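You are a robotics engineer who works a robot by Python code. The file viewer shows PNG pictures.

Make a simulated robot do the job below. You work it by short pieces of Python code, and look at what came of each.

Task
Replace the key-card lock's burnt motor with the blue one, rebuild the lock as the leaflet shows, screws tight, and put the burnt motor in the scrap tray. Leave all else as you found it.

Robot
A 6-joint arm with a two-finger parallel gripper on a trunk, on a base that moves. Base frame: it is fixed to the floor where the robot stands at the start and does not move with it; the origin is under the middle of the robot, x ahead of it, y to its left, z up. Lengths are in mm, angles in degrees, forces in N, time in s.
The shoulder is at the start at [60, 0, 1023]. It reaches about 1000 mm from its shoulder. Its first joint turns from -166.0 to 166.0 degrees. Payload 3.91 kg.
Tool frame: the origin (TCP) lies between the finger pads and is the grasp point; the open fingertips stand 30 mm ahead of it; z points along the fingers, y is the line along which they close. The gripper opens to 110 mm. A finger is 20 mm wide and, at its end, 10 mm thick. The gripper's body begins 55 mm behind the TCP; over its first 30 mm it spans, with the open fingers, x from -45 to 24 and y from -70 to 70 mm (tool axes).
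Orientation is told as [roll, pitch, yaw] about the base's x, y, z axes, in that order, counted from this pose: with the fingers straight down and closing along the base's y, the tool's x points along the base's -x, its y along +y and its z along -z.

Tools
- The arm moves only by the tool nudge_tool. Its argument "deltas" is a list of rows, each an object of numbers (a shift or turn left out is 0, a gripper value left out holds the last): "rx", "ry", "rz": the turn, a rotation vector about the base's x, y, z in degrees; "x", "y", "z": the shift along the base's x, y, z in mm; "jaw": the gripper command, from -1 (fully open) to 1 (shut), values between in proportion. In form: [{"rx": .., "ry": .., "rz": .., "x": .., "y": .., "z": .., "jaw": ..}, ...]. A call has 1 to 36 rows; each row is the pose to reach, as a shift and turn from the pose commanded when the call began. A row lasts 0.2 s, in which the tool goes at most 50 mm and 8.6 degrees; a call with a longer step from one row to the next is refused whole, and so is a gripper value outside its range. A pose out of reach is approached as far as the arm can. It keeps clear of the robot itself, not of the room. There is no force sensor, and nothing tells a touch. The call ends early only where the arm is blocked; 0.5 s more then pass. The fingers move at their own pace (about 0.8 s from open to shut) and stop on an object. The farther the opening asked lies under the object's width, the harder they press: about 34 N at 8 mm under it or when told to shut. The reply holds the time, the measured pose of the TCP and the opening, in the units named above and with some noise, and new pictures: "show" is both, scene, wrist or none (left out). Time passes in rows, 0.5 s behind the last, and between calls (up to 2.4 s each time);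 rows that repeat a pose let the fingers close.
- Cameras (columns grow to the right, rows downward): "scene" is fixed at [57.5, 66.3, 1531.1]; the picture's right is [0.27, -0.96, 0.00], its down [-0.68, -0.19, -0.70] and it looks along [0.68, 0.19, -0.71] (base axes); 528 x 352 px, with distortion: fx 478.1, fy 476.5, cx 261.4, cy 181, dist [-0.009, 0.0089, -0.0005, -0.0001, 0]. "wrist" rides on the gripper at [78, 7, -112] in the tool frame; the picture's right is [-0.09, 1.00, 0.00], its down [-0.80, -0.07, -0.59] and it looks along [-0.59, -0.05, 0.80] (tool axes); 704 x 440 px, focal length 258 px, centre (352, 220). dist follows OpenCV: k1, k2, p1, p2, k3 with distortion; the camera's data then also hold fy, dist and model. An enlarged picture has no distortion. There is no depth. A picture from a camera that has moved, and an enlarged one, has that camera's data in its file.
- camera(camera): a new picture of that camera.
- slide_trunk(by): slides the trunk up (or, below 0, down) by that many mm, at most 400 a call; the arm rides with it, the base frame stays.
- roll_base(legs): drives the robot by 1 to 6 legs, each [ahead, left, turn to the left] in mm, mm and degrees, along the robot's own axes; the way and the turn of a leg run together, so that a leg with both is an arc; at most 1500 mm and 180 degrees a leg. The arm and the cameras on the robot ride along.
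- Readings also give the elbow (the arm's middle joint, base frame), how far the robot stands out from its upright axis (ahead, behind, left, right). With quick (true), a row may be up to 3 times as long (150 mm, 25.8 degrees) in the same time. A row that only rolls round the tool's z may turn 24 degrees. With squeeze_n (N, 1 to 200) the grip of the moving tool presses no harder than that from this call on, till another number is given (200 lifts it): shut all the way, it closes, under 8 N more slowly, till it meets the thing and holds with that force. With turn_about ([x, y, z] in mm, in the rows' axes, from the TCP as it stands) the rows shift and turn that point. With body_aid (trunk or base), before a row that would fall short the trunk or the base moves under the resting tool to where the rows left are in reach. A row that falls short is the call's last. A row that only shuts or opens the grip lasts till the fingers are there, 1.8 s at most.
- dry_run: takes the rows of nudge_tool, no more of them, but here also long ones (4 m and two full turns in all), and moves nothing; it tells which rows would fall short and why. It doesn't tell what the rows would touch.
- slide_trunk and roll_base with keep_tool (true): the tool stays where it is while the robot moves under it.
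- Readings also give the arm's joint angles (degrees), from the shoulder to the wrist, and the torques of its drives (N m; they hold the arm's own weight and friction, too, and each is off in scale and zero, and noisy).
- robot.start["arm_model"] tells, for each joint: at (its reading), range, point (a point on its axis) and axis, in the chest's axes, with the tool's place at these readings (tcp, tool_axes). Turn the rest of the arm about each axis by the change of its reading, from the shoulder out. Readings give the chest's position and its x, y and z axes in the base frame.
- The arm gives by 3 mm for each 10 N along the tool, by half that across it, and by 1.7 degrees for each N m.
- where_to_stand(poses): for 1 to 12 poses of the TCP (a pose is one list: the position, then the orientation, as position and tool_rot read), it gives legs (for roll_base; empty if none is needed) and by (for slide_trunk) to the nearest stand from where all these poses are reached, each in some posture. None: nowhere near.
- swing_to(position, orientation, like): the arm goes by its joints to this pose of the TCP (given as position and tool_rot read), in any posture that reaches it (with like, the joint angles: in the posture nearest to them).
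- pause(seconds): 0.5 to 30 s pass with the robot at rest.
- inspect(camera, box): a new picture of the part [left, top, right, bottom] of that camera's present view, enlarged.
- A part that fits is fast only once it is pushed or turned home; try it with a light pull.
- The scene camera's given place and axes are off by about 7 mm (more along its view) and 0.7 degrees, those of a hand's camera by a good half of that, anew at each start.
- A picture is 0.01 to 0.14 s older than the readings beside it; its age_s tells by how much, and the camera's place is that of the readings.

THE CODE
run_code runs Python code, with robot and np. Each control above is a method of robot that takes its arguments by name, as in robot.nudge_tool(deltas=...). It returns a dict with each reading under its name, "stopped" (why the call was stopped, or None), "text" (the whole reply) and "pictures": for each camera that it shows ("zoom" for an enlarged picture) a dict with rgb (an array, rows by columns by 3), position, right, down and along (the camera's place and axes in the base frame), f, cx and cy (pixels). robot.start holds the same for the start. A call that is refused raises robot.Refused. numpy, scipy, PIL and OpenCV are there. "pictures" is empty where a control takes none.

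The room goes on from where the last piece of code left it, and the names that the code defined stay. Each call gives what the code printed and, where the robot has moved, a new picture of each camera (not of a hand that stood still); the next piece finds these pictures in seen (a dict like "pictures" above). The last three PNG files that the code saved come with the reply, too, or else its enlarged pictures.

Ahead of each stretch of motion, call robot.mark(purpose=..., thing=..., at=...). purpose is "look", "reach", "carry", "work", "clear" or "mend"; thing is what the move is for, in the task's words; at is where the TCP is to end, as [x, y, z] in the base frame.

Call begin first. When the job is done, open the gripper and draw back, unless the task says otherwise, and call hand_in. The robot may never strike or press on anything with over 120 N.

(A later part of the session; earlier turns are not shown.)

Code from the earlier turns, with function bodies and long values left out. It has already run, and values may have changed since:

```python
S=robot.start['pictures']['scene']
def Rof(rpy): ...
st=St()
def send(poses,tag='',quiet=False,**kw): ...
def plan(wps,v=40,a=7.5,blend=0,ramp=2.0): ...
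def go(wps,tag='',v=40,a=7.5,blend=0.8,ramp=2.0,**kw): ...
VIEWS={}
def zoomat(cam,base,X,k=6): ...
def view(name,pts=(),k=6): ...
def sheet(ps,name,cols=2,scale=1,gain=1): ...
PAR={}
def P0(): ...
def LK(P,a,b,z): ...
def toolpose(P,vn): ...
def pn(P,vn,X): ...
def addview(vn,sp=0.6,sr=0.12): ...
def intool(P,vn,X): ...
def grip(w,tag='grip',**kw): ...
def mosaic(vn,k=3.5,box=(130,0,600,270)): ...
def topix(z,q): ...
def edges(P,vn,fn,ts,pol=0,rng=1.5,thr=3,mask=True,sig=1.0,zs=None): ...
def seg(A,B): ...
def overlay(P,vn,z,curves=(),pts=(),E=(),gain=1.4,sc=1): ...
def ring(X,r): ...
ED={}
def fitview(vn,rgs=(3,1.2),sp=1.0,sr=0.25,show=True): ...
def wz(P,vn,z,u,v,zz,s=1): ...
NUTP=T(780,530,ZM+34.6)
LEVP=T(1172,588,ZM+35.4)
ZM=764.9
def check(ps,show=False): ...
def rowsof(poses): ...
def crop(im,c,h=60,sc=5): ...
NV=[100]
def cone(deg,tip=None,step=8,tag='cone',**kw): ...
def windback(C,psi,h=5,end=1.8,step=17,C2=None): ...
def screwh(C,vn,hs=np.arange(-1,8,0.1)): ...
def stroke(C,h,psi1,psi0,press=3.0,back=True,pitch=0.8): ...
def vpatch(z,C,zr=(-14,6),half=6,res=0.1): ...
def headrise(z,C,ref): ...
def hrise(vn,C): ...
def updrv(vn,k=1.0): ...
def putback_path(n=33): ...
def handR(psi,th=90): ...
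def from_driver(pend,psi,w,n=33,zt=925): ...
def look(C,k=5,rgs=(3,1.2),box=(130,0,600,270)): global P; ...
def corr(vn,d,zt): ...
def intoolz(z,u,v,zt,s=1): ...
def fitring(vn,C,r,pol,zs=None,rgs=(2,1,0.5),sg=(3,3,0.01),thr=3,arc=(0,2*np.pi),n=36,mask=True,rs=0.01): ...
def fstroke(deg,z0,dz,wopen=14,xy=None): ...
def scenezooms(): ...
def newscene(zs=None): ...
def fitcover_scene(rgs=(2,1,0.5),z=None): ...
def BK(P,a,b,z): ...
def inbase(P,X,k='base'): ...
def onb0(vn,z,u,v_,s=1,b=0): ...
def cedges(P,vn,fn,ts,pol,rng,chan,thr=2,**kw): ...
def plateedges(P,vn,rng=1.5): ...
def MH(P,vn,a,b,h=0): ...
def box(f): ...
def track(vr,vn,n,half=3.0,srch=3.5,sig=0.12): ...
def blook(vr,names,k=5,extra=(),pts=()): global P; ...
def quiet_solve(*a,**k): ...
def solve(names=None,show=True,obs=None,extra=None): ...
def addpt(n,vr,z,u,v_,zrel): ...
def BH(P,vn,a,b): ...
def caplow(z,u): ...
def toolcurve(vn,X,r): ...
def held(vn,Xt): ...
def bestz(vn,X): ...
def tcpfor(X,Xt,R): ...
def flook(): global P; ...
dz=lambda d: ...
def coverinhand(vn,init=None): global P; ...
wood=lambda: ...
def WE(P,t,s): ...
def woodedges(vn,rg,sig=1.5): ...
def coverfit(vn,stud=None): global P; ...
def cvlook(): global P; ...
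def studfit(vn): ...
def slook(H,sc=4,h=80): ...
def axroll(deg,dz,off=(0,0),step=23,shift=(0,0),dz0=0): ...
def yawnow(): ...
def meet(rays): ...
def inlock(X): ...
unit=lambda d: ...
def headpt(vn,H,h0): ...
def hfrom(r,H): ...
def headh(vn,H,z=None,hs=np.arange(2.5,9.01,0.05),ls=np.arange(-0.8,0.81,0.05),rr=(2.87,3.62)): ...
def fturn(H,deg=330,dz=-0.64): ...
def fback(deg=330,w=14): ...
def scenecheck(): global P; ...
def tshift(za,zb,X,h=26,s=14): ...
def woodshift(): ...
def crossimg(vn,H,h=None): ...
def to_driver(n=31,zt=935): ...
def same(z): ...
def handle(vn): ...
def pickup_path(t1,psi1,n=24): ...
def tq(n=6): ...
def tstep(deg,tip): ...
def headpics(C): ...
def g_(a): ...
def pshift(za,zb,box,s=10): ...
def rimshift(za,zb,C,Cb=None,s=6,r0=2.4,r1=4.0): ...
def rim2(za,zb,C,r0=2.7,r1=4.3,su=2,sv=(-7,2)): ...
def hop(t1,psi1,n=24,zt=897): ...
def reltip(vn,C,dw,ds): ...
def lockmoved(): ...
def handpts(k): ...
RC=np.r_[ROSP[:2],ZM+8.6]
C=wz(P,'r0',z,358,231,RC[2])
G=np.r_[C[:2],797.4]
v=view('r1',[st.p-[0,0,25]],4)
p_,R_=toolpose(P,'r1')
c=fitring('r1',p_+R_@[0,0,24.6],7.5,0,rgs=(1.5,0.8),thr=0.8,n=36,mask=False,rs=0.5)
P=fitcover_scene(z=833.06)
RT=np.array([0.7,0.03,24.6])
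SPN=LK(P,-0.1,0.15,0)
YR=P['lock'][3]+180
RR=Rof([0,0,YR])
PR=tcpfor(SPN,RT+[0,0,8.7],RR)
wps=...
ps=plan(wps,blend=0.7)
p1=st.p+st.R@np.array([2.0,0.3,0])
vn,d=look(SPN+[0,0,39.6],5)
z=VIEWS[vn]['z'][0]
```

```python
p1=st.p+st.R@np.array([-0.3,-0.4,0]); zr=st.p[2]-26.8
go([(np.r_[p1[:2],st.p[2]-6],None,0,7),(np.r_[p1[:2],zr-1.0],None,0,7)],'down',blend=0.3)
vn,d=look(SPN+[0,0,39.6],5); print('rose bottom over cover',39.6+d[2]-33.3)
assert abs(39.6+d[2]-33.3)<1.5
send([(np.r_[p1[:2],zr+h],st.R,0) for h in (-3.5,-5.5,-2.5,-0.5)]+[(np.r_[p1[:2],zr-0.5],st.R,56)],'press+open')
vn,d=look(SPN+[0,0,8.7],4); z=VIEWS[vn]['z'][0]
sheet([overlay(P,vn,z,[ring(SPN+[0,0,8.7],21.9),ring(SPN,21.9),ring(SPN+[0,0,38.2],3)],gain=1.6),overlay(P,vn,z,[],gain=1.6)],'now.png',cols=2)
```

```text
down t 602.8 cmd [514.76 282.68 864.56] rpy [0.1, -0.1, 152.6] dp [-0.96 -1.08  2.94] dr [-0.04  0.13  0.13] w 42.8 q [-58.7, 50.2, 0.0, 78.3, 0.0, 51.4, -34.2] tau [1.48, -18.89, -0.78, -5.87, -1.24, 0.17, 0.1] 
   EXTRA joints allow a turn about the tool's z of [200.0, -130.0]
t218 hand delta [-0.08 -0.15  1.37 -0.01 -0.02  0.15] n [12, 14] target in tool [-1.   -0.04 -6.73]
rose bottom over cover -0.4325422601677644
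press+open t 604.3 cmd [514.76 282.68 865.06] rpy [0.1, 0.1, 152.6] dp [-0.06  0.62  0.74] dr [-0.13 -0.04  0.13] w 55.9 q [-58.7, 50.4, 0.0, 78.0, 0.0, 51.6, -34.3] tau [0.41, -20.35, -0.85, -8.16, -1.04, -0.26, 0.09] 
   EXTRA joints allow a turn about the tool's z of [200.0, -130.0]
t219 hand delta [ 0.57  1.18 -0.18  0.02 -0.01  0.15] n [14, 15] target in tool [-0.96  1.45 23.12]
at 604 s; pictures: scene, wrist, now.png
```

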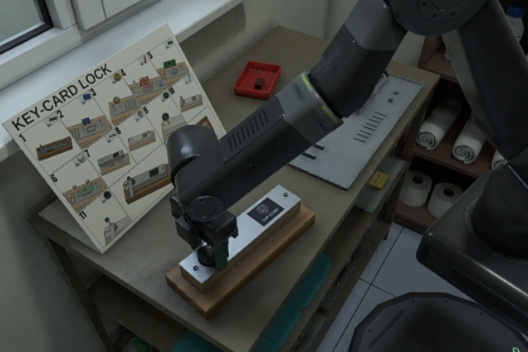

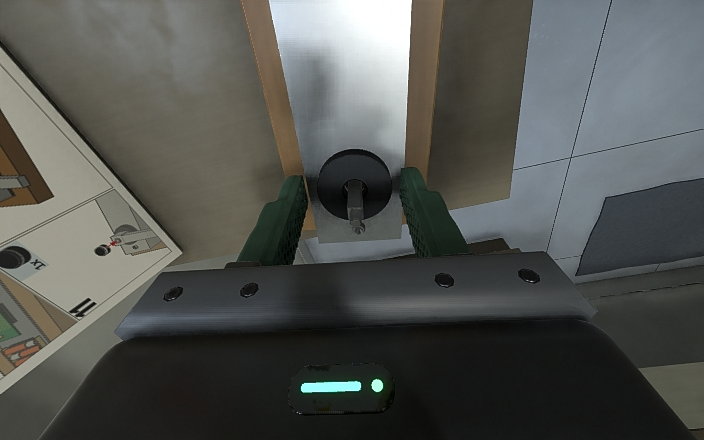

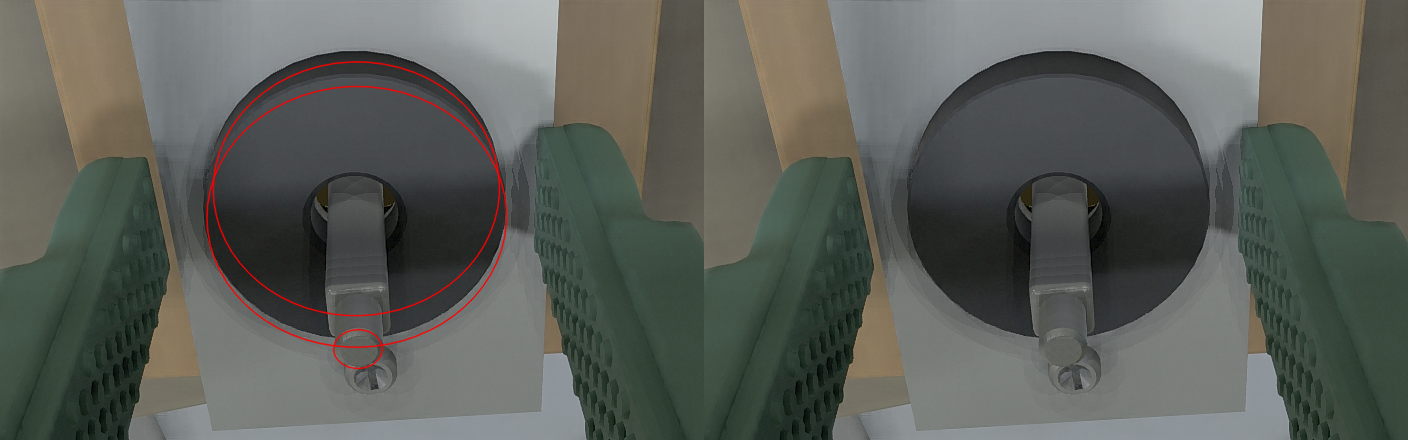

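```python
zs6=zoomat('wrist',VIEWS[vn]['base'],SPN+[0,0,25],6); VIEWS[vn]['z'].append(zs6)
e=edges(P,vn,seg('covNL','covNR'),np.linspace(.05,.95,20),0,2.5,thr=1.0,sig=1.2,mask=False); print(e.n if e else None)
P=solve(['v_'+vn],False,[],ED[vn]+([e] if e else [])); print(P['v_'+vn])
c=fitring(vn,SPN+[0.6,-0.3,0],22,0,rgs=(2.5,1,.6),thr=2,arc=(-1.9,0.9),n=30,mask=False,rs=0.3); print('rose foot',inlock(c[:3]))
c2=fitring(vn,SPN+[0.6,-0.3,8.7],7.5,0,rgs=(2,1,.6),thr=.8,n=40,mask=False,rs=0.1); print('rose bore',inlock(c2[:3]))
print('stud',inlock(wz(P,vn,z,357,350,833.06+39.6)))
sheet([overlay(P,vn,z,[ring(c[:3],c[3]),ring(c2[:3],c2[3]),ring(SPN+[0,0,39.6],1.6)],E=[e] if e else [],gain=1.6),overlay(P,vn,zs6,[],gain=1.8)],'now.png',cols=2)
```

```text
20
[-0.02  1.51 -0.15  0.    0.02  0.15]
ring [514.59 282.85 833.06  22.05] 29 0.09
rose foot [0.67 0.35 0.  ]
ring [514.14 282.8  841.76   7.4 ] 32 1.45
rose bore [0.29 0.1  8.7 ]
stud [ 0.1   0.18 39.6 ]
at 604 s; pictures: now.png
```

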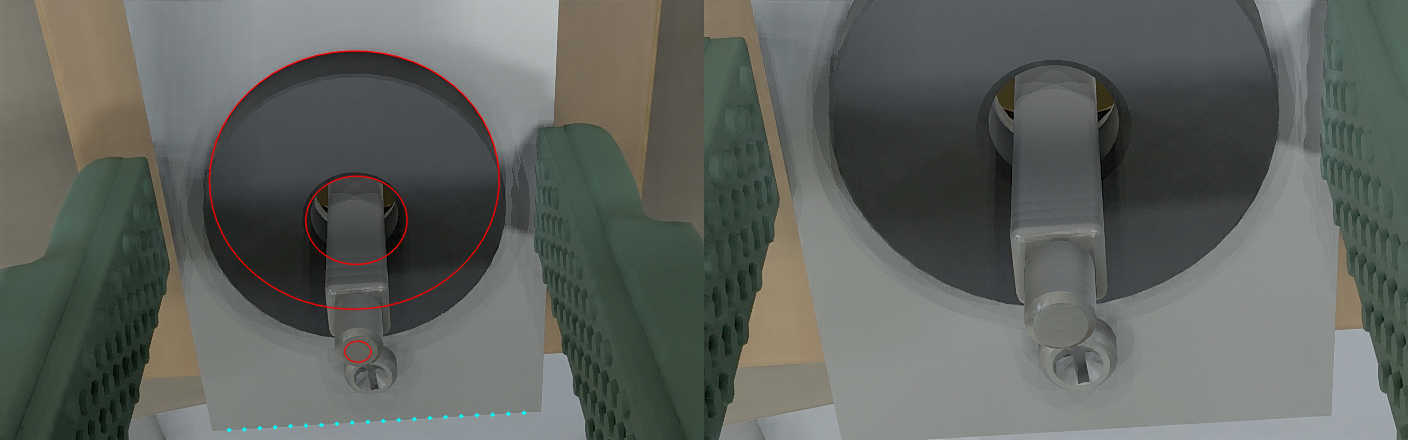

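```python
SPN=LK(P,0.05,0.17,0)
robot.mark(purpose='reach',thing='lever',at=list(map(float,LEVP)))
wps=[(st.p+[0,0,50],None,54,24),(LEVP+[-50,6,68],76,38,45),(LEVP+[0,0,45],71.8,38,24),(LEVP+[0,0,22],71.8,38,12)]
ps=plan(wps,blend=0.7); check(ps); send(ps,'lever')
LC=LEVP+Rof([0,0,71.8])@[-1.4,0,0]; LC[2]=ZM+22.3
v=view('l0',[LC],4); addview('l0',1.2,.2); P=P0(); z=v['z'][0]
sheet([overlay(P,'l0',z,[ring(LC,6.5)],gain=1.3),v['base']],'now.png',cols=2)
```

```text
rows 25 max step [44.5  4.6] qmin [-58.6   41.21   0.    37.4    0.07  48.7  -36.55] qmax [ 18.1   72.72   0.    89.72   0.14  71.17 -30.16] max dq [5.22 3.57 0.   7.15 0.01 3.58 1.39]
lever t 610.4 cmd [1297.02  192.53  822.  ] rpy [0.0, 0.0, 71.9] dp [-1.72  0.17  1.9 ] dr [0.  0.  0.1] w 38.9 q [17.9, 71.7, 0.0, 39.0, 0.0, 69.2, -30.3] tau [0.53, -26.65, -0.77, -10.32, -1.18, -0.22, 0.08] 
   EXTRA joints allow a turn about the tool's z of [200.0, -140.0]
at 610 s; pictures: scene, wrist, now.png
```

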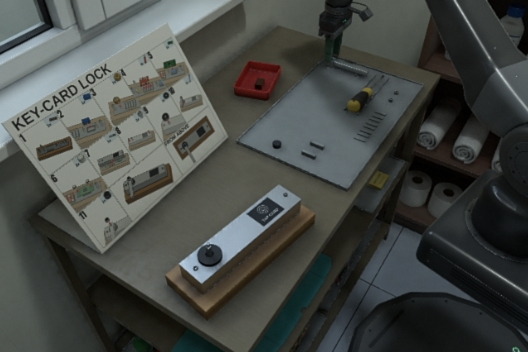

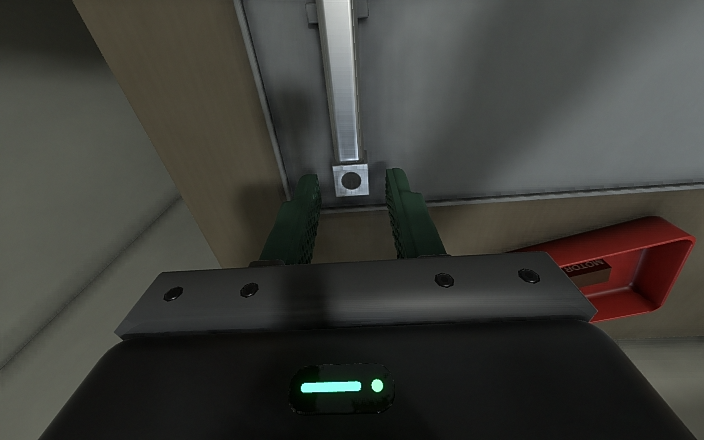

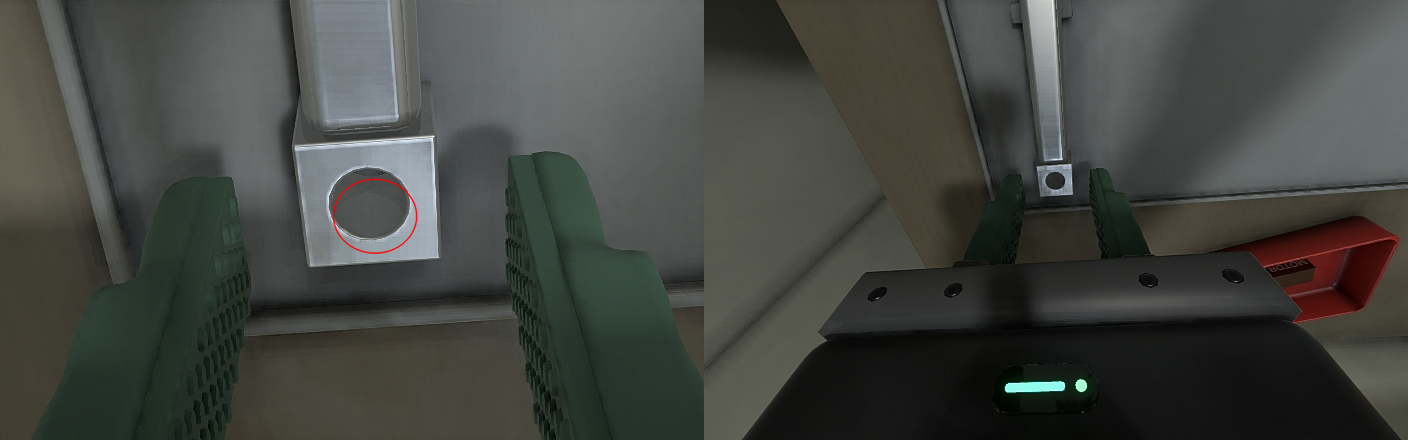

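```python
C=wz(P,'l0',z,369,203,LC[2]-1.0); print(intool(P,'l0',C))
G=C-st.R@[-1.0,0,0]; G[2]=799.2
go([(G,None,36,8)],'down',blend=0)
grip(0)
v=view('l1',[st.p-[0,0,13]],4); addview('l1',1.2,.2); P=P0(); z=v['z'][0]
p_,R_=toolpose(P,'l1')
c=fitring('l1',p_+R_@[-1,0,13.3],6.4,-1,rgs=(3,1.5,0.8),thr=1.5,n=36,mask=False,rs=0.5); LT=intool(P,'l1',c[:3]); print(LT,c[3])
sq=lambda vn,X,h=11:(lambda p,R:np.array([p+R@(X+[a_*h,b_*h,0]) for a_,b_ in ((1,1),(1,-1),(-1,-1),(-1,1),(1,1))]))(*toolpose(P,vn))
sheet([overlay(P,'l1',z,[toolcurve('l1',LT,c[3]),sq('l1',LT)],gain=1.3),v['base']],'now.png',cols=2)
```

```text
[ 0.51 -0.72 35.8 ]
down t 611.7 cmd [1297.23  190.87  799.2 ] rpy [0.1, 0.1, 71.8] dp [-0.53  0.63  0.5 ] dr [-0.06  0.13 -0.  ] w 35.6 q [18.1, 73.8, 0.0, 38.5, 0.1, 67.8, -30.5] tau [0.18, -26.44, -0.99, -10.6, -1.16, -0.08, 0.09] 
   EXTRA joints allow a turn about the tool's z of [200.0, -140.0]
grip t 612.5 cmd [1297.23  190.87  799.2 ] rpy [0.2, 0.2, 71.8] dp [-0.33  0.93  0.4 ] dr [-0.13  0.25 -0.  ] w 21.2 q [18.1, 73.9, 0.0, 38.3, 0.1, 68.0, -30.5] tau [0.4, -27.01, -0.92, -9.64, -1.14, -0.26, 0.05] 
   EXTRA joints allow a turn about the tool's z of [200.0, -140.0]
ring [1297.54  191.61  785.9     6.32] 36 0.38
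[-0.8  -0.06 13.3 ] 6.322669193883162
at 613 s; pictures: scene, wrist, now.png
```

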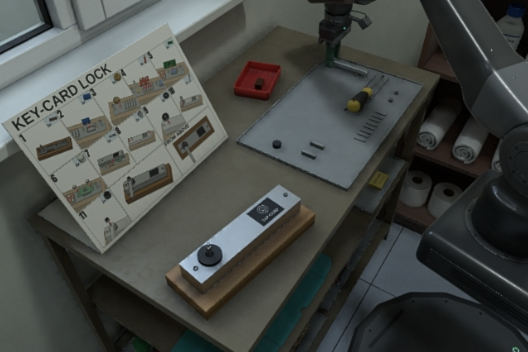

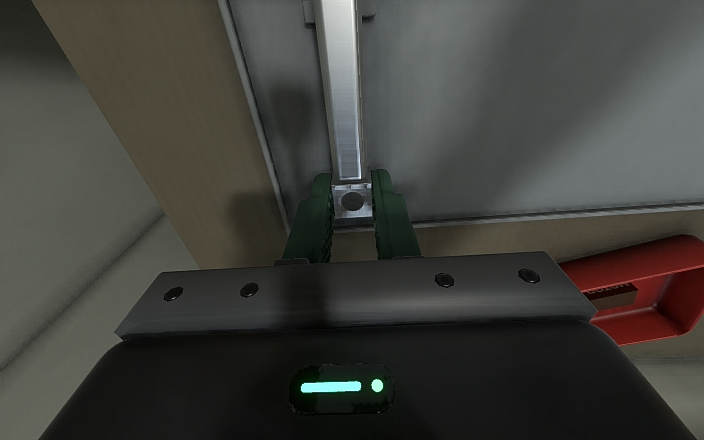

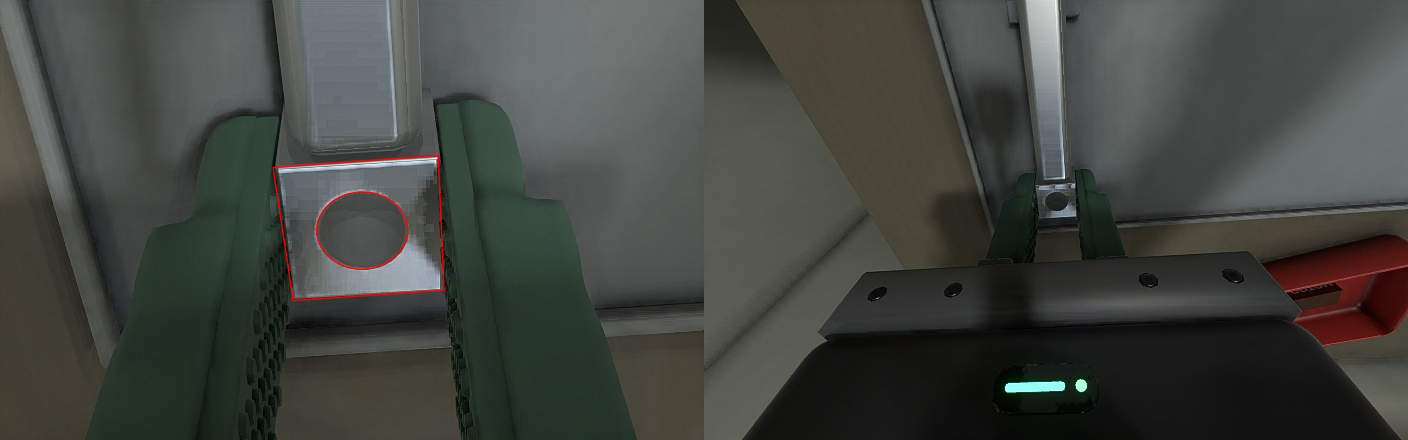

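```python
LT=np.array([-0.6,-0.06,12.9]); LB=LT+[0,0,22.2]; YL=P['lock'][3]+90; RLv=Rof([0,0,YL])
PL=tcpfor(SPN+[0,0,8.7],LB,RLv); print(PL)
robot.mark(purpose='carry',thing='lever onto the spindle',at=list(map(float,PL)))
wps=[(st.p+[0,0,40],None,0,18),(st.p+[-90,10,115],None,0,40),(PL+[45,-5,60],YL,0,44),(PL+[0,0,54],YL,0,20),(PL+[0,0,38],YL,0,11),(PL+[0,0,25],YL,0,7)]
ps=plan(wps,blend=0.7); check(ps); print(np.round([inlock(p[0])-[0,0,35.1] for p in ps[-9:]]).astype(int).tolist())
send(ps,'carry')
vn,d=look(SPN+[0,0,39.6],5); z=VIEWS[vn]['z'][0]
zs_=zoomat('scene',S,topix(S,pn(P,'S',SPN+[0,0,40])),6)
sheet([overlay(P,vn,z,[toolcurve(vn,LT,6.3),sq(vn,LT),sq(vn,LB),ring(SPN+[0,0,8.7],21.9)],gain=1.4),overlay(P,'S',zs_,[sq(vn,LT),sq(vn,LB)],gain=1.4)],'now.png',cols=2)
```

```text
[513.63 282.47 876.86]
rows 28 max step [43.4  0.6] qmin [-58.72  38.16   0.    37.69   0.06  52.95 -30.47] qmax [18.21 74.09  0.   88.76  0.13 70.44 55.79] max dq [5.11 4.76 0.   6.13 0.01 2.97 5.73]
[[95, 36, 67], [56, 21, 68], [30, 11, 67], [12, 4, 64], [1, 0, 58], [0, 0, 48], [0, 0, 41], [0, 0, 35], [0, 0, 34]]
carry t 619.1 cmd [513.63 282.47 901.86] rpy [0.1, 0.3, 62.7] dp [ 0.07 -0.87  3.64] dr [-0.22  0.23  0.23] w 21.2 q [-58.7, 46.9, 0.0, 77.0, 0.4, 56.2, 55.4] tau [0.8, -20.39, -0.9, -8.81, -0.93, -0.27, 0.03] 
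   EXTRA joints allow a turn about the tool's z of [110.0, -220.0]
t220 hand delta [-0.16  0.49  1.18 -0.12  0.08  0.34] n [26, 26, 12, 5, 2, 8, 8] target in tool [-0.31 -0.44 30.38]
at 619 s; pictures: scene, wrist, now.png
```

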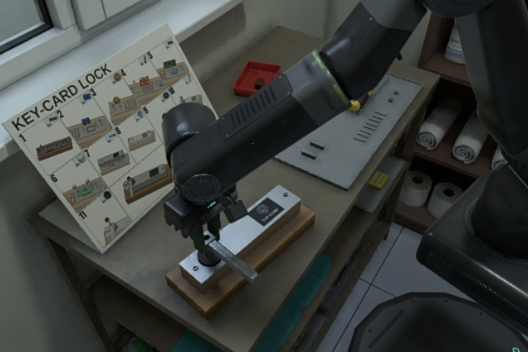

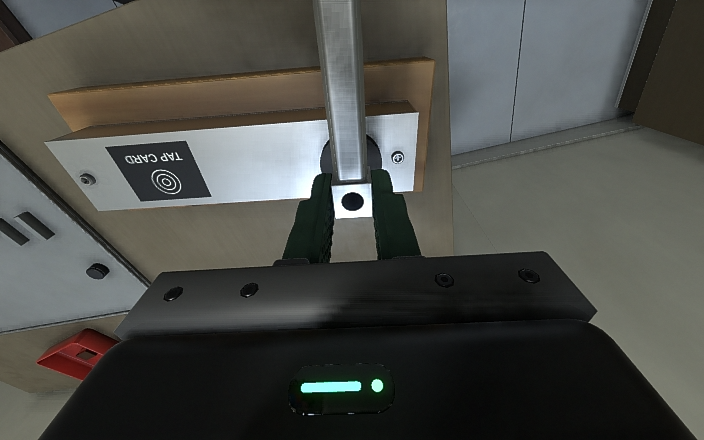

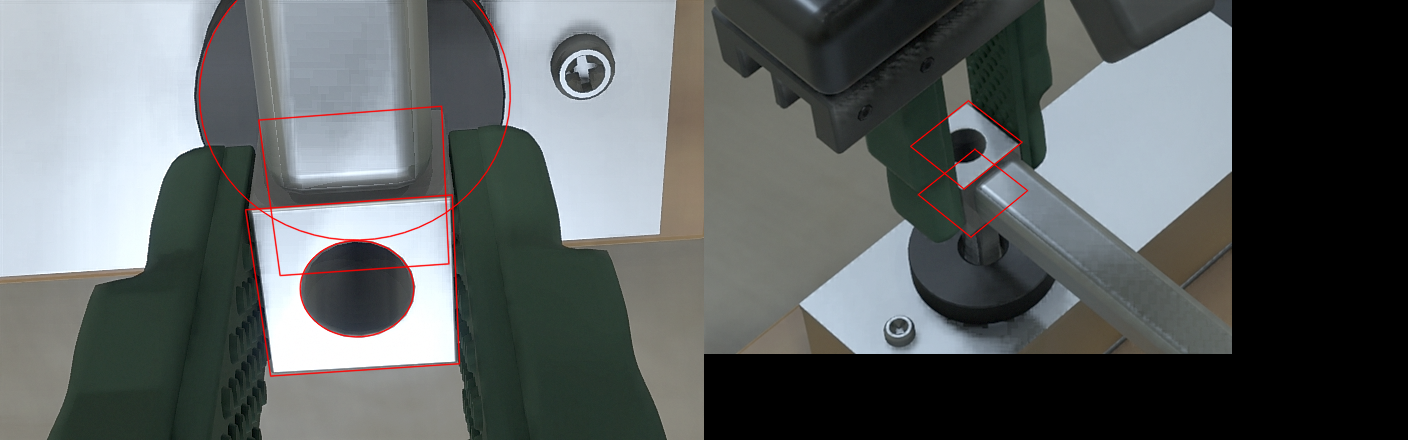

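```python
p1=st.p+st.R@np.array([0.3,-0.35,0]); zl=st.p[2]-26.0
send([(p1+[0,0,-h],st.R,0) for h in (1.5,4.5,8,10)],'onto')
vn,d=look(SPN+[0,0,39.6],5); hb=39.6+d[2]-35.1; print('hub bottom',hb)
if hb<26.2:
    p1=st.p+st.R@np.array([np.clip(d[0]-LT[0],-.6,.6),np.clip(d[1]-LT[1],-.6,.6),0]); zl=st.p[2]-(hb-8.7)
    go([(np.r_[p1[:2],zl-1.2],None,0,7)],'down',blend=0)
    vn,d=look(SPN+[0,0,39.6],5); print('hub bottom',39.6+d[2]-35.1)
z=VIEWS[vn]['z'][0]; zs_=zoomat('scene',S,topix(S,pn(P,'S',SPN+[0,0,25])),6)
sheet([overlay(P,vn,z,[toolcurve(vn,LT,6.3),ring(SPN+[0,0,39.6],1.6)],gain=1.4),overlay(P,'S',zs_,[],gain=1.4)],'now.png',cols=2)
```

```text
onto t 620.2 cmd [513.8  282.05 891.86] rpy [0.0, 0.3, 62.7] dp [-1.    0.25  2.44] dr [-0.27  0.14  0.23] w 21.2 q [-58.7, 47.8, 0.0, 77.4, 0.4, 55.0, 55.5] tau [0.37, -19.65, -0.79, -9.57, -0.97, -0.45, 0.07] 
   EXTRA joints allow a turn about the tool's z of [110.0, -220.0]
t221 hand delta [-0.42  0.5   1.08 -0.07  0.09  0.33] n [25, 23, 12, 4, 8, 8] target in tool [-0.69 -0.33 20.28]
hub bottom 24.780435363508353
down t 621.6 cmd [514.08 282.   874.58] rpy [0.1, 0.2, 62.4] dp [0.22 0.8  3.72] dr [-0.13  0.18 -0.07] w 21.2 q [-58.7, 49.1, 0.0, 78.1, 0.3, 52.7, 55.4] tau [0.14, -19.07, -0.92, -6.46, -0.72, 0.18, 0.12] 
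   EXTRA joints allow a turn about the tool's z of [110.0, -220.0]
t222 hand delta [-0.18  0.22  1.95 -0.06  0.07  0.28] n [25, 20, 12, 3, 7, 8] target in tool [-0.71  0.3   3.87]
hub bottom 8.367060080125256
at 622 s; pictures: scene, wrist, now.png
```

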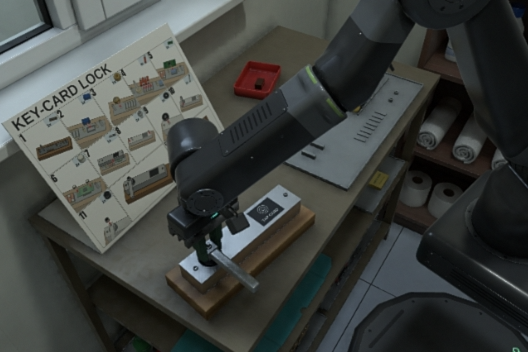

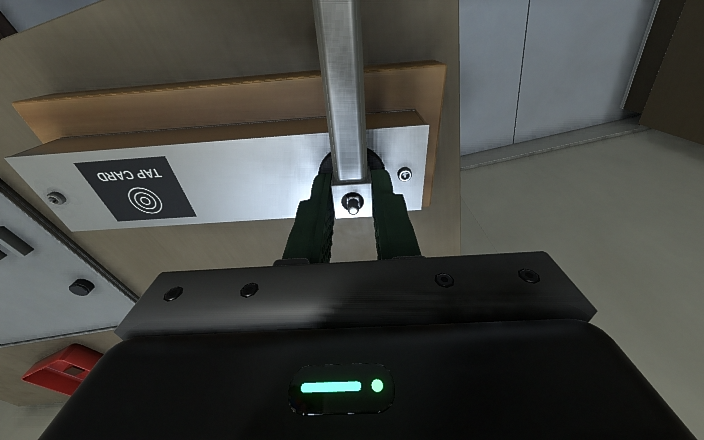

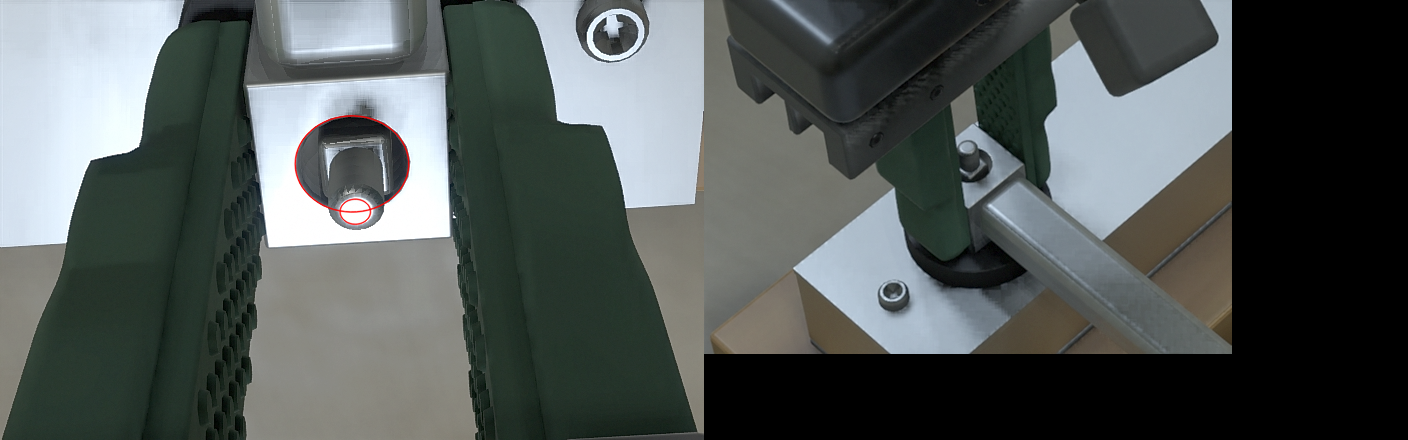

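```python
robot.mark(purpose='work',thing='lever',at=list(map(float,np.r_[p1[:2],zl])))
p1=st.p+st.R@np.array([0,0.25,0])
send([(np.r_[p1[:2],zl+h],st.R,0) for h in (-4,-6.5,-3,-0.6)]+[(np.r_[p1[:2],zl-0.6],st.R,36)],'press+open')
vn,d=look(SPN+[0,0,31],5); z=VIEWS[vn]['z'][0]; zs_=zoomat('scene',S,topix(S,pn(P,'S',SPN+[0,0,25])),6)
c=fitring(vn,SPN+[0,0,31.0],6.35,-1,rgs=(2,1,0.6),thr=1.5,n=36,mask=False,rs=0.05); print('bore',inlock(c[:3]))
sheet([overlay(P,vn,z,[ring(c[:3],6.35),ring(SPN+[0,0,39.6],1.6)],gain=1.4),overlay(P,'S',zs_,[],gain=1.4)],'now.png',cols=2)
```

```text
press+open t 623.1 cmd [513.86 282.11 875.18] rpy [-0.3, 0.3, 62.6] dp [-0.26  0.19  1.02] dr [-0.4  -0.13  0.13] w 36.2 q [-58.8, 49.5, 0.0, 77.8, 0.1, 52.9, 55.7] tau [0.82, -20.73, -0.77, -8.0, -0.89, -0.34, 0.05] 
   EXTRA joints allow a turn about the tool's z of [110.0, -220.0]
t223 hand delta [-0.8   1.05 -0.58 -0.09 -0.04  0.34] n [24, 21, 10, 2, 6, 8] target in tool [-0.26 -0.87 10.54]
ring [513.67 282.76 864.06   6.38] 30 0.37
bore [-0.1  -0.15 31.  ]
at 623 s; pictures: scene, wrist, now.png
```

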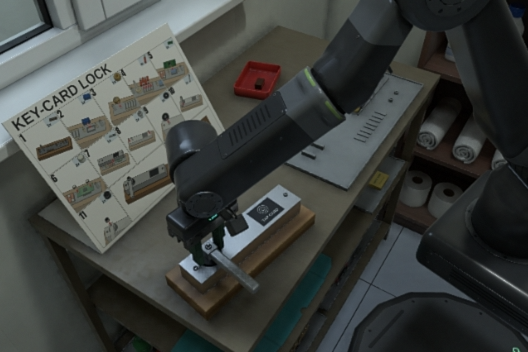

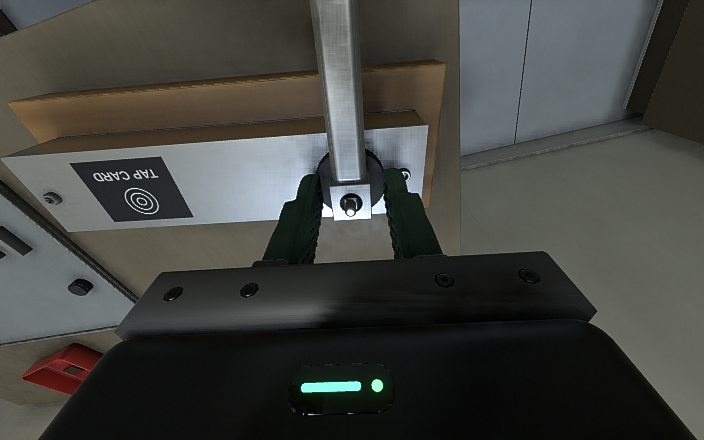

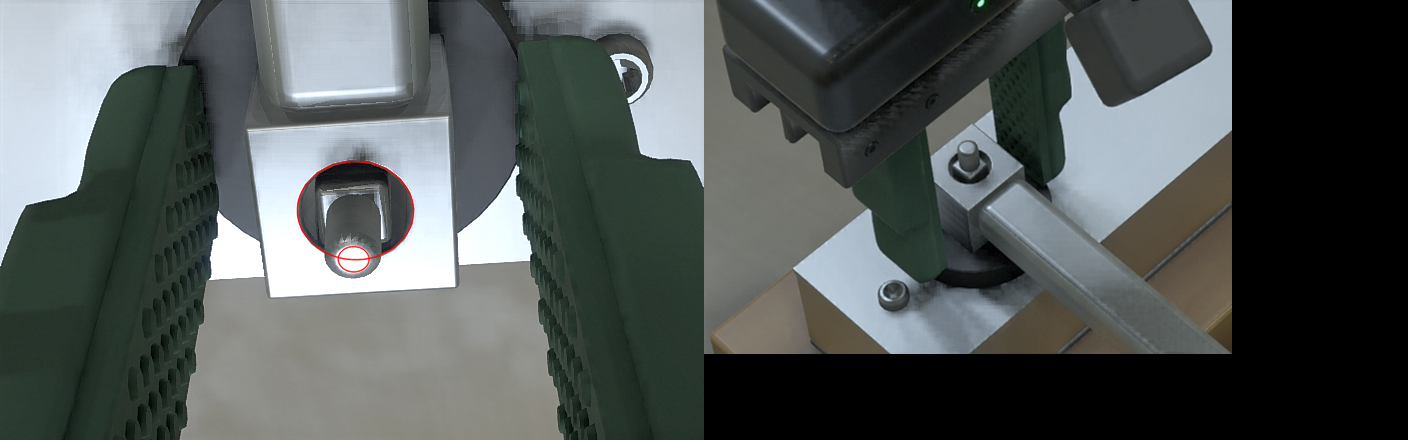

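```python
robot.mark(purpose='reach',thing='black cap',at=list(map(float,NUTP)))
wps=[(st.p+[0,0,44],None,36,20),(NUTP+[-130,8,112],None,36,42),(NUTP+[-6,0,50],None,36,36),(NUTP+[0,0,17],None,36,14)]
ps=plan(wps,blend=0.7); check(ps); print(np.round([inlock(p[0])-[0,0,30] for p in ps[:7]]).astype(int).tolist()); send(ps,'cap')
NC=np.r_[NUTP[:2],ZM+12.3]
v=view('n0',[NC],5); addview('n0',1.2,.2); P=P0(); z=v['z'][0]
sheet([overlay(P,'n0',z,[ring(NC,10),ring(NC-[0,0,12.3],10)],gain=1.8),v['base']],'now.png',cols=2)
```

```text
rows 17 max step [41.3  0. ] qmin [-58.71  41.26   0.    77.2    0.07  42.97  13.51] qmax [-16.51  53.37   0.    86.67   0.15  56.73  55.78] max dq [4.67 2.25 0.   2.76 0.01 1.97 4.67]
[[0, -1, 17], [0, -1, 31], [4, 1, 49], [28, 12, 55], [66, 29, 54], [104, 46, 53], [141, 63, 51]]
cap t 626.8 cmd [906.52 259.86 816.2 ] rpy [-0.2, 0.3, 62.6] dp [ 1.28 -0.46  2.4 ] dr [-0.36 -0.04  0.13] w 36.2 q [-16.6, 53.0, 0.0, 83.8, -0.1, 43.3, 13.6] tau [0.18, -19.97, -0.78, -6.65, -0.93, -0.35, 0.12] 
   EXTRA joints allow a turn about the tool's z of [160.0, -180.0]
at 627 s; pictures: scene, wrist, now.png
```

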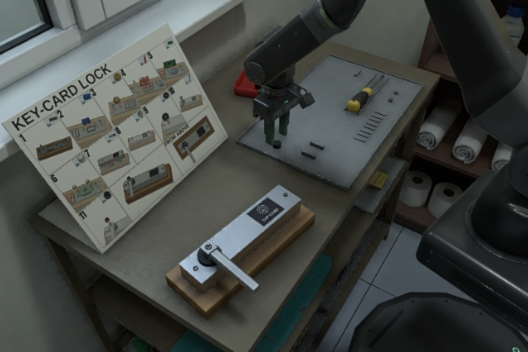

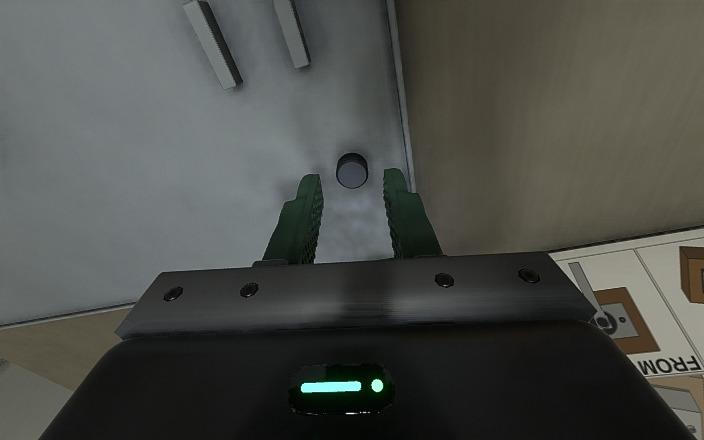

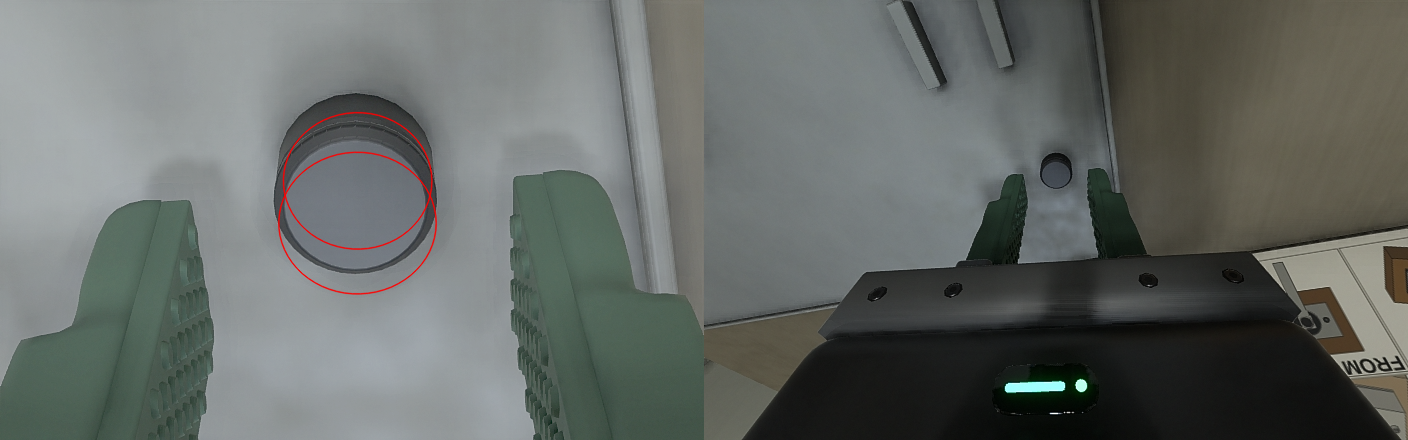

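```python
C=wz(P,'n0',z,355,205,NC[2]-1.2); print(intool(P,'n0',C)); G=np.r_[C[:2],798.2]
go([(G,None,31,8)],'down',blend=0)
grip(0)
v=view('n1',[st.p-[0,0,22]],5); addview('n1',1.2,.2); P=P0(); z=v['z'][0]
p_,R_=toolpose(P,'n1')
c=fitring('n1',p_+R_@[0,0,22],8.8,1,rgs=(2,1,0.6),thr=1.0,n=36,mask=False,rs=0.5); NT=intool(P,'n1',c[:3]); print(NT,c[3])
sheet([overlay(P,'n1',z,[toolcurve('n1',NT,c[3]),toolcurve('n1',NT+[0,0,12.3],10)],gain=1.8),overlay(P,'n1',z,[],gain=1.8)],'now.png',cols=2)
```

```text
[ 2.24 -0.07 40.2 ]
down t 628.0 cmd [905.54 257.85 798.2 ] rpy [0.2, 0.1, 62.7] dp [ 0.46 -1.75  2.3 ] dr [0.   0.22 0.23] w 31.3 q [-16.7, 54.6, 0.0, 84.7, 0.2, 40.5, 13.4] tau [0.58, -19.74, -0.69, -6.76, -0.79, -0.37, 0.01] 
   EXTRA joints allow a turn about the tool's z of [150.0, -180.0]
grip t 629.2 cmd [905.54 257.85 798.2 ] rpy [0.1, 0.1, 62.6] dp [-0.84 -1.95  1.2 ] dr [-0.04  0.13  0.13] w 19.8 q [-16.7, 54.7, 0.0, 84.6, 0.2, 40.5, 13.5] tau [0.27, -19.94, -0.98, -6.51, -0.84, -0.27, 0.07] 
   EXTRA joints allow a turn about the tool's z of [150.0, -180.0]
ring [906.09 259.05 776.2    9.36] 17 1.02
[-1.32  0.07 22.  ] 9.363690713079334
at 629 s; pictures: scene, wrist, now.png
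```

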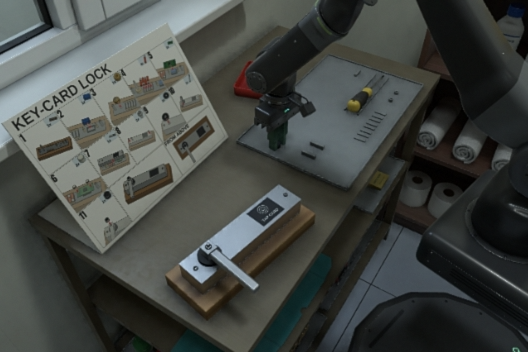

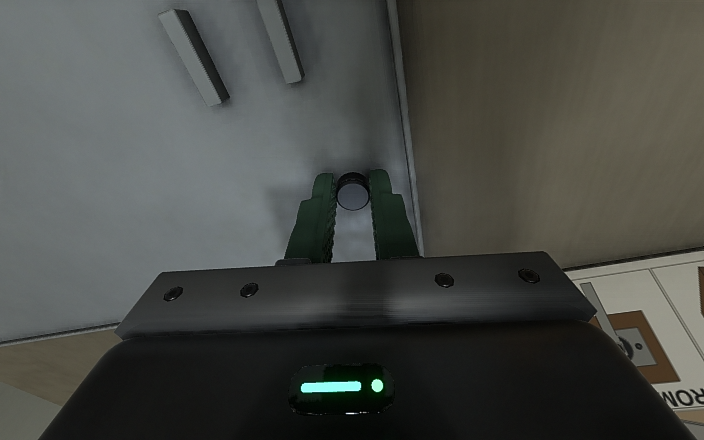

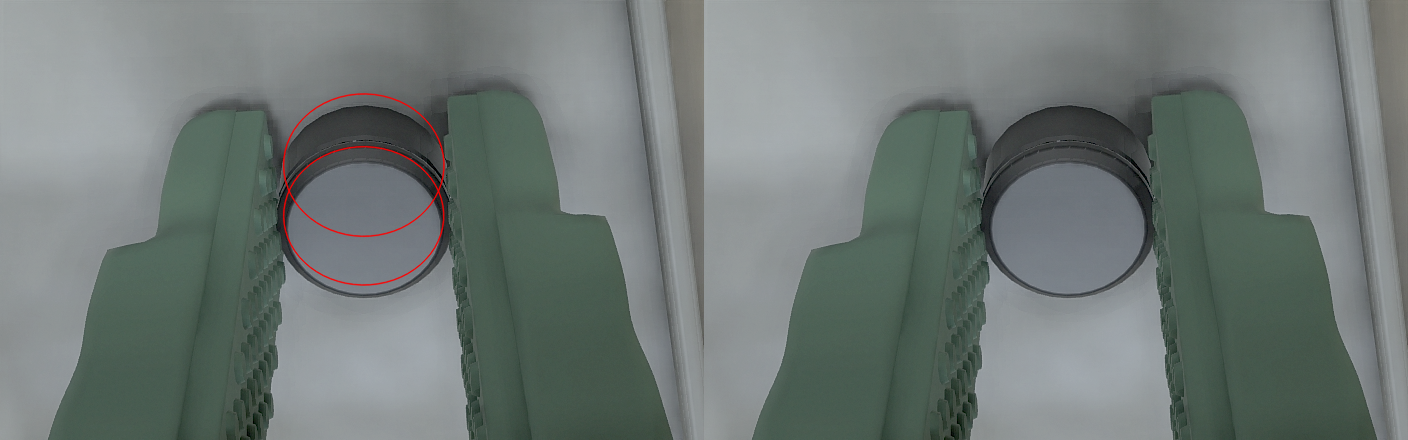

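```python
c0=wz(P,'n1',z,365,229,st.p[2]-22)
c=fitring('n1',c0,9.0,1,rgs=(1,0.6),thr=1.0,n=36,mask=False,rs=0.5); NT=intool(P,'n1',c[:3]); print(NT,c[3])
NB=NT+[0,0,12.3]; RN=Rof([0,0,YL]); PN=tcpfor(SPN+[0,0,31.1],NB,RN); print(PN)
robot.mark(purpose='carry',thing='black cap onto the spindle stud',at=list(map(float,PN)))
wps=[(st.p+[0,0,35],None,0,20),(st.p+[-70,4,118],None,0,42),(PN+[45,-5,36],YL,0,44),(PN+[0,0,28],YL,0,20),(PN+[0,0,12],YL,0,8)]
ps=plan(wps,blend=0.7); check(ps); print(np.round([inlock(p[0])-[0,0,34.3] for p in ps[-12:]]).astype(int).tolist())
send(ps,'carry')
vn,d=look(SPN+[0,0,39.6],5); z=VIEWS[vn]['z'][0]
zs_=zoomat('scene',S,topix(S,pn(P,'S',SPN+[0,0,40])),6)
sheet([overlay(P,vn,z,[toolcurve(vn,NT,9),toolcurve(vn,NB,10),ring(SPN+[0,0,31],6.35),ring(SPN+[0,0,38.2],3)],gain=1.4),overlay(P,'S',zs_,[toolcurve(vn,NT,9),toolcurve(vn,NB,10),ring(SPN+[0,0,38.2],3)],gain=1.6)],'now.png',cols=2)
```

```text
ring [906.94 260.51 776.2    8.99] 36 0.05
[-3.01 -0.01 22.  ] 8.985309909707809
[512.56 280.32 898.46]
rows 17 max step [43.9  0. ] qmin [-58.92  39.86   0.    76.9    0.07  41.3   13.55] qmax [-16.56  54.64   0.    86.87   0.16  58.23  55.99] max dq [5.03 3.79 0.   2.27 0.01 3.21 5.03]
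[[269, 118, 51], [229, 100, 54], [189, 81, 56], [149, 63, 59], [110, 45, 62], [70, 26, 65], [38, 12, 66], [18, 4, 63], [4, -1, 58], [0, -3, 51], [0, -3, 45], [0, -3, 43]]
carry t 633.0 cmd [512.56 280.32 910.46] rpy [0.1, 0.1, 62.7] dp [-0.46 -0.92  2.74] dr [-0.04  0.13  0.23] w 19.8 q [-59.1, 45.9, 0.0, 77.3, 0.1, 56.6, 56.0] tau [0.35, -19.53, -0.96, -8.47, -1.06, -0.38, 0.05] 
   EXTRA joints allow a turn about the tool's z of [110.0, -220.0]
t224 hand delta [-1.16  0.28  0.88  0.11  0.09  0.31] n [28, 27, 12, 6, 4, 8, 8] target in tool [-3.25 -1.28 38.68]
at 633 s; pictures: scene, wrist, now.png
```

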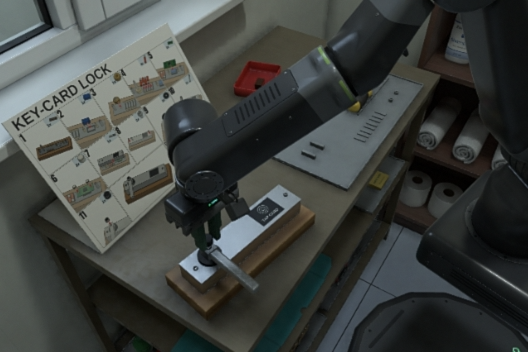

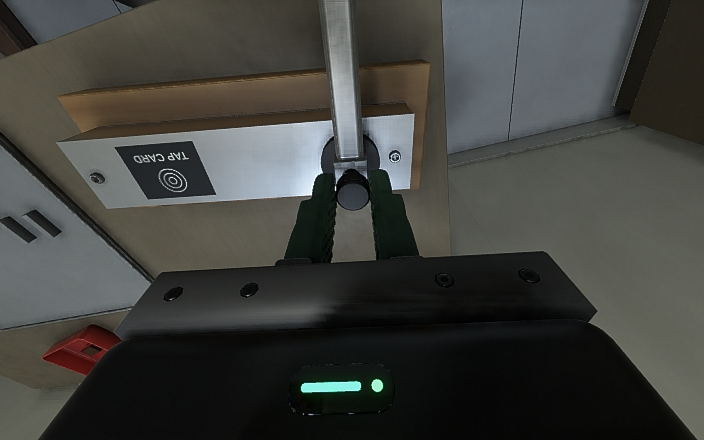

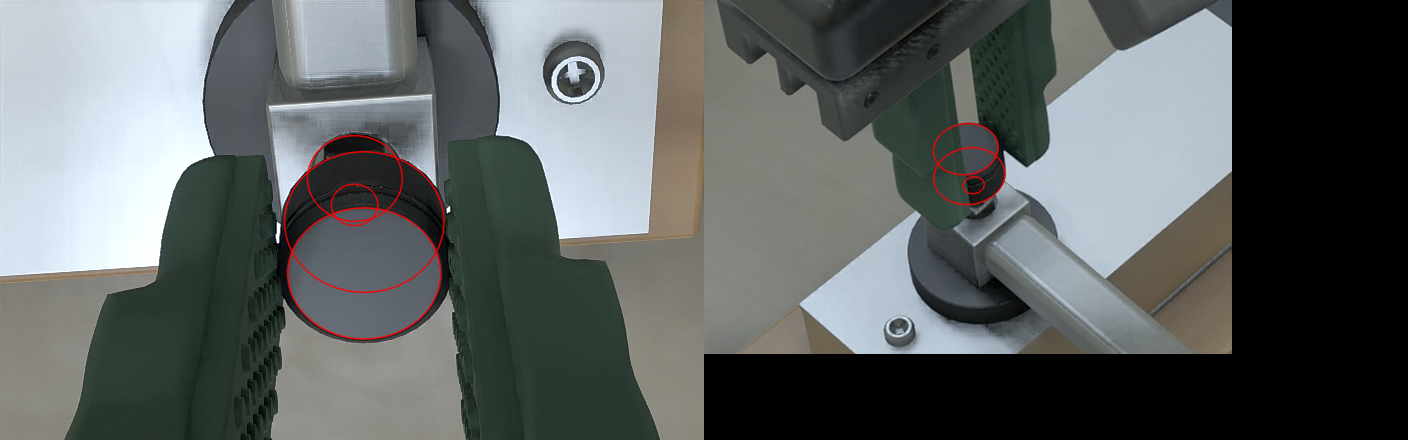

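```python
p1=st.p+st.R@np.array([-0.15,-1.15,0]); zn=st.p[2]-12.9
send([(p1+[0,0,-h],st.R,0) for h in (1,3,6,9,10.5)],'onto')
vn,d=look(SPN+[0,0,39.6],5); z=VIEWS[vn]['z'][0]; print('cap bottom',39.6+d[2]-NB[2])
zs_=zoomat('scene',S,topix(S,pn(P,'S',SPN+[0,0,40])),6)
sheet([overlay(P,vn,z,[toolcurve(vn,NT,9),toolcurve(vn,NB,10)],gain=1.4),overlay(P,'S',zs_,[],gain=1.6)],'now.png',cols=2)
```

```text
onto t 634.4 cmd [513.65 279.92 899.96] rpy [0.1, 0.1, 62.7] dp [-0.85 -0.62  0.04] dr [-0.04  0.13  0.23] w 19.8 q [-59.1, 46.7, 0.0, 77.9, 0.1, 55.1, 55.9] tau [0.63, -19.1, -0.91, -8.17, -0.95, -0.34, 0.03] 
   EXTRA joints allow a turn about the tool's z of [110.0, -220.0]
t225 hand delta [-1.25 -0.02  0.4   0.08  0.09  0.31] n [27, 23, 12, 5, 2, 8, 8] target in tool [-3.43 -0.04 27.71]
cap bottom 33.00554402800188
at 634 s; pictures: scene, wrist, now.png
```

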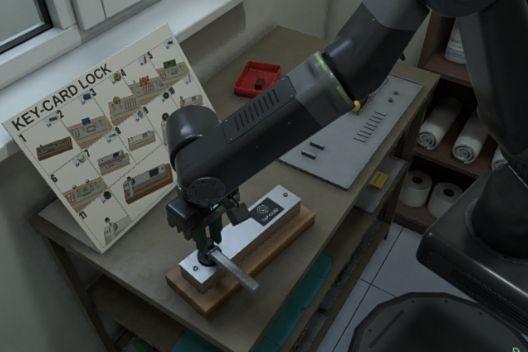

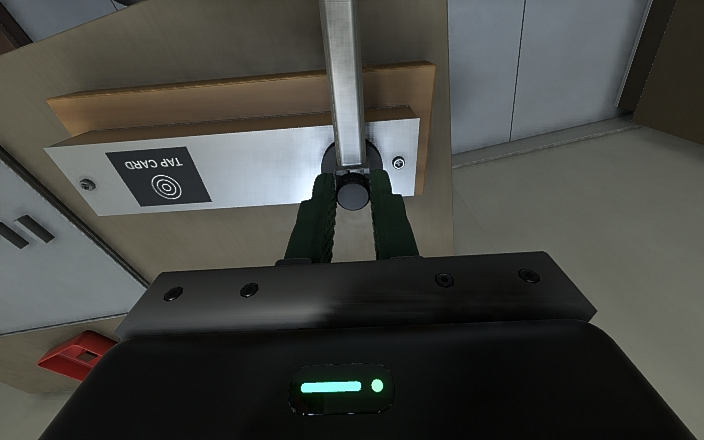

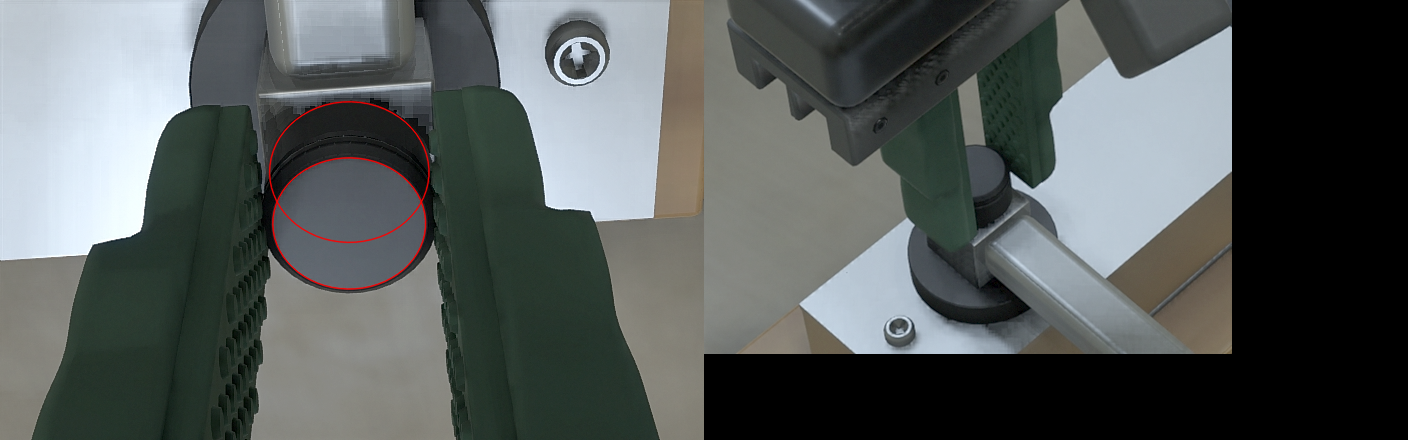

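```python
p1=st.p+st.R@np.array([-0.3,0,0]); zn=st.p[2]-1.9; pz=lambda h:np.r_[p1[:2],zn+h]
robot.mark(purpose='work',thing='black cap on the spindle stud',at=list(map(float,pz(0))))
send([(pz(h),st.R,0) for h in (-1,-5,-9,-11)],'press')
def caplook():
    global P
    NV[0]+=1; vn='t%d'%NV[0]; view(vn,[SPN+[0,0,40]],5); mosaic(vn,box=(130,0,600,270)); addview(vn,1.2,.2)
    PAR['v_'+vn][0][2]=PAR['v_'+vn][1][2]=max(0,zn-st.p[2]); PAR['v_'+vn][2][2]=3; P=fitview(vn,(3,1.2),show=False)
    p_,R_=toolpose(P,vn); c=fitring(vn,p_+R_@NT,9.0,1,rgs=(1,0.6),thr=1.0,n=36,mask=False,rs=0.01)
    zs_=zoomat('scene',S,topix(S,pn(P,'S',SPN+[0,0,40])),6); VIEWS[vn]['sz']=[zs_]
    print(vn,'cmd-seat',round(st.p[2]-zn,2),'hand z-seat',round(p_[2]-zn,2),'cap in hand',intool(P,vn,c[:3]),'cap top',inlock(c[:3])); return vn
va=caplook()
send([(pz(h),st.R,0) for h in (-6,-1,1.0,1.6)],'pull')
vb=caplook()
sheet([crop(VIEWS[k]['sz'][0]['rgb'],topix(VIEWS[k]['sz'][0],pn(P,'S',SPN+[0,0,36])),60,5) for k in (va,vb)],'now.png',cols=2,gain=1.8)
```

```text
press t 635.4 cmd [513.79 280.18 887.06] rpy [0.2, -0.2, 62.7] dp [-1.09  0.42 12.34] dr [0.27 0.09 0.23] w 19.8 q [-59.0, 47.2, 0.0, 77.8, -0.1, 54.6, 55.9] tau [1.28, -7.5, -0.94, -1.48, 0.13, -1.18, 0.05] 
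   EXTRA joints allow a turn about the tool's z of [110.0, -220.0]
ring [514.45 283.29 875.96   9.  ] 36 0.02
t226 cmd-seat -11.0 hand z-seat -0.11 cap in hand [-3.03  0.01 22.  ] cap top [ 0.35  0.67 42.9 ]
pull t 636.3 cmd [513.79 280.18 899.66] rpy [0.3, 0.0, 62.7] dp [-1.39 -0.58  0.94] dr [0.14 0.27 0.23] w 19.8 q [-58.9, 46.9, 0.0, 77.9, 0.2, 55.0, 55.7] tau [1.4, -20.74, -0.74, -8.82, -1.57, -0.22, 0.1] 
   EXTRA joints allow a turn about the tool's z of [110.0, -220.0]
ring [513.95 283.12 876.69   9.  ] 36 0.11
t227 cmd-seat 1.6 hand z-seat 0.63 cap in hand [-3.05  0.02 22.  ] cap top [-0.02  0.29 43.63]
at 636 s; pictures: scene, wrist, now.png
```

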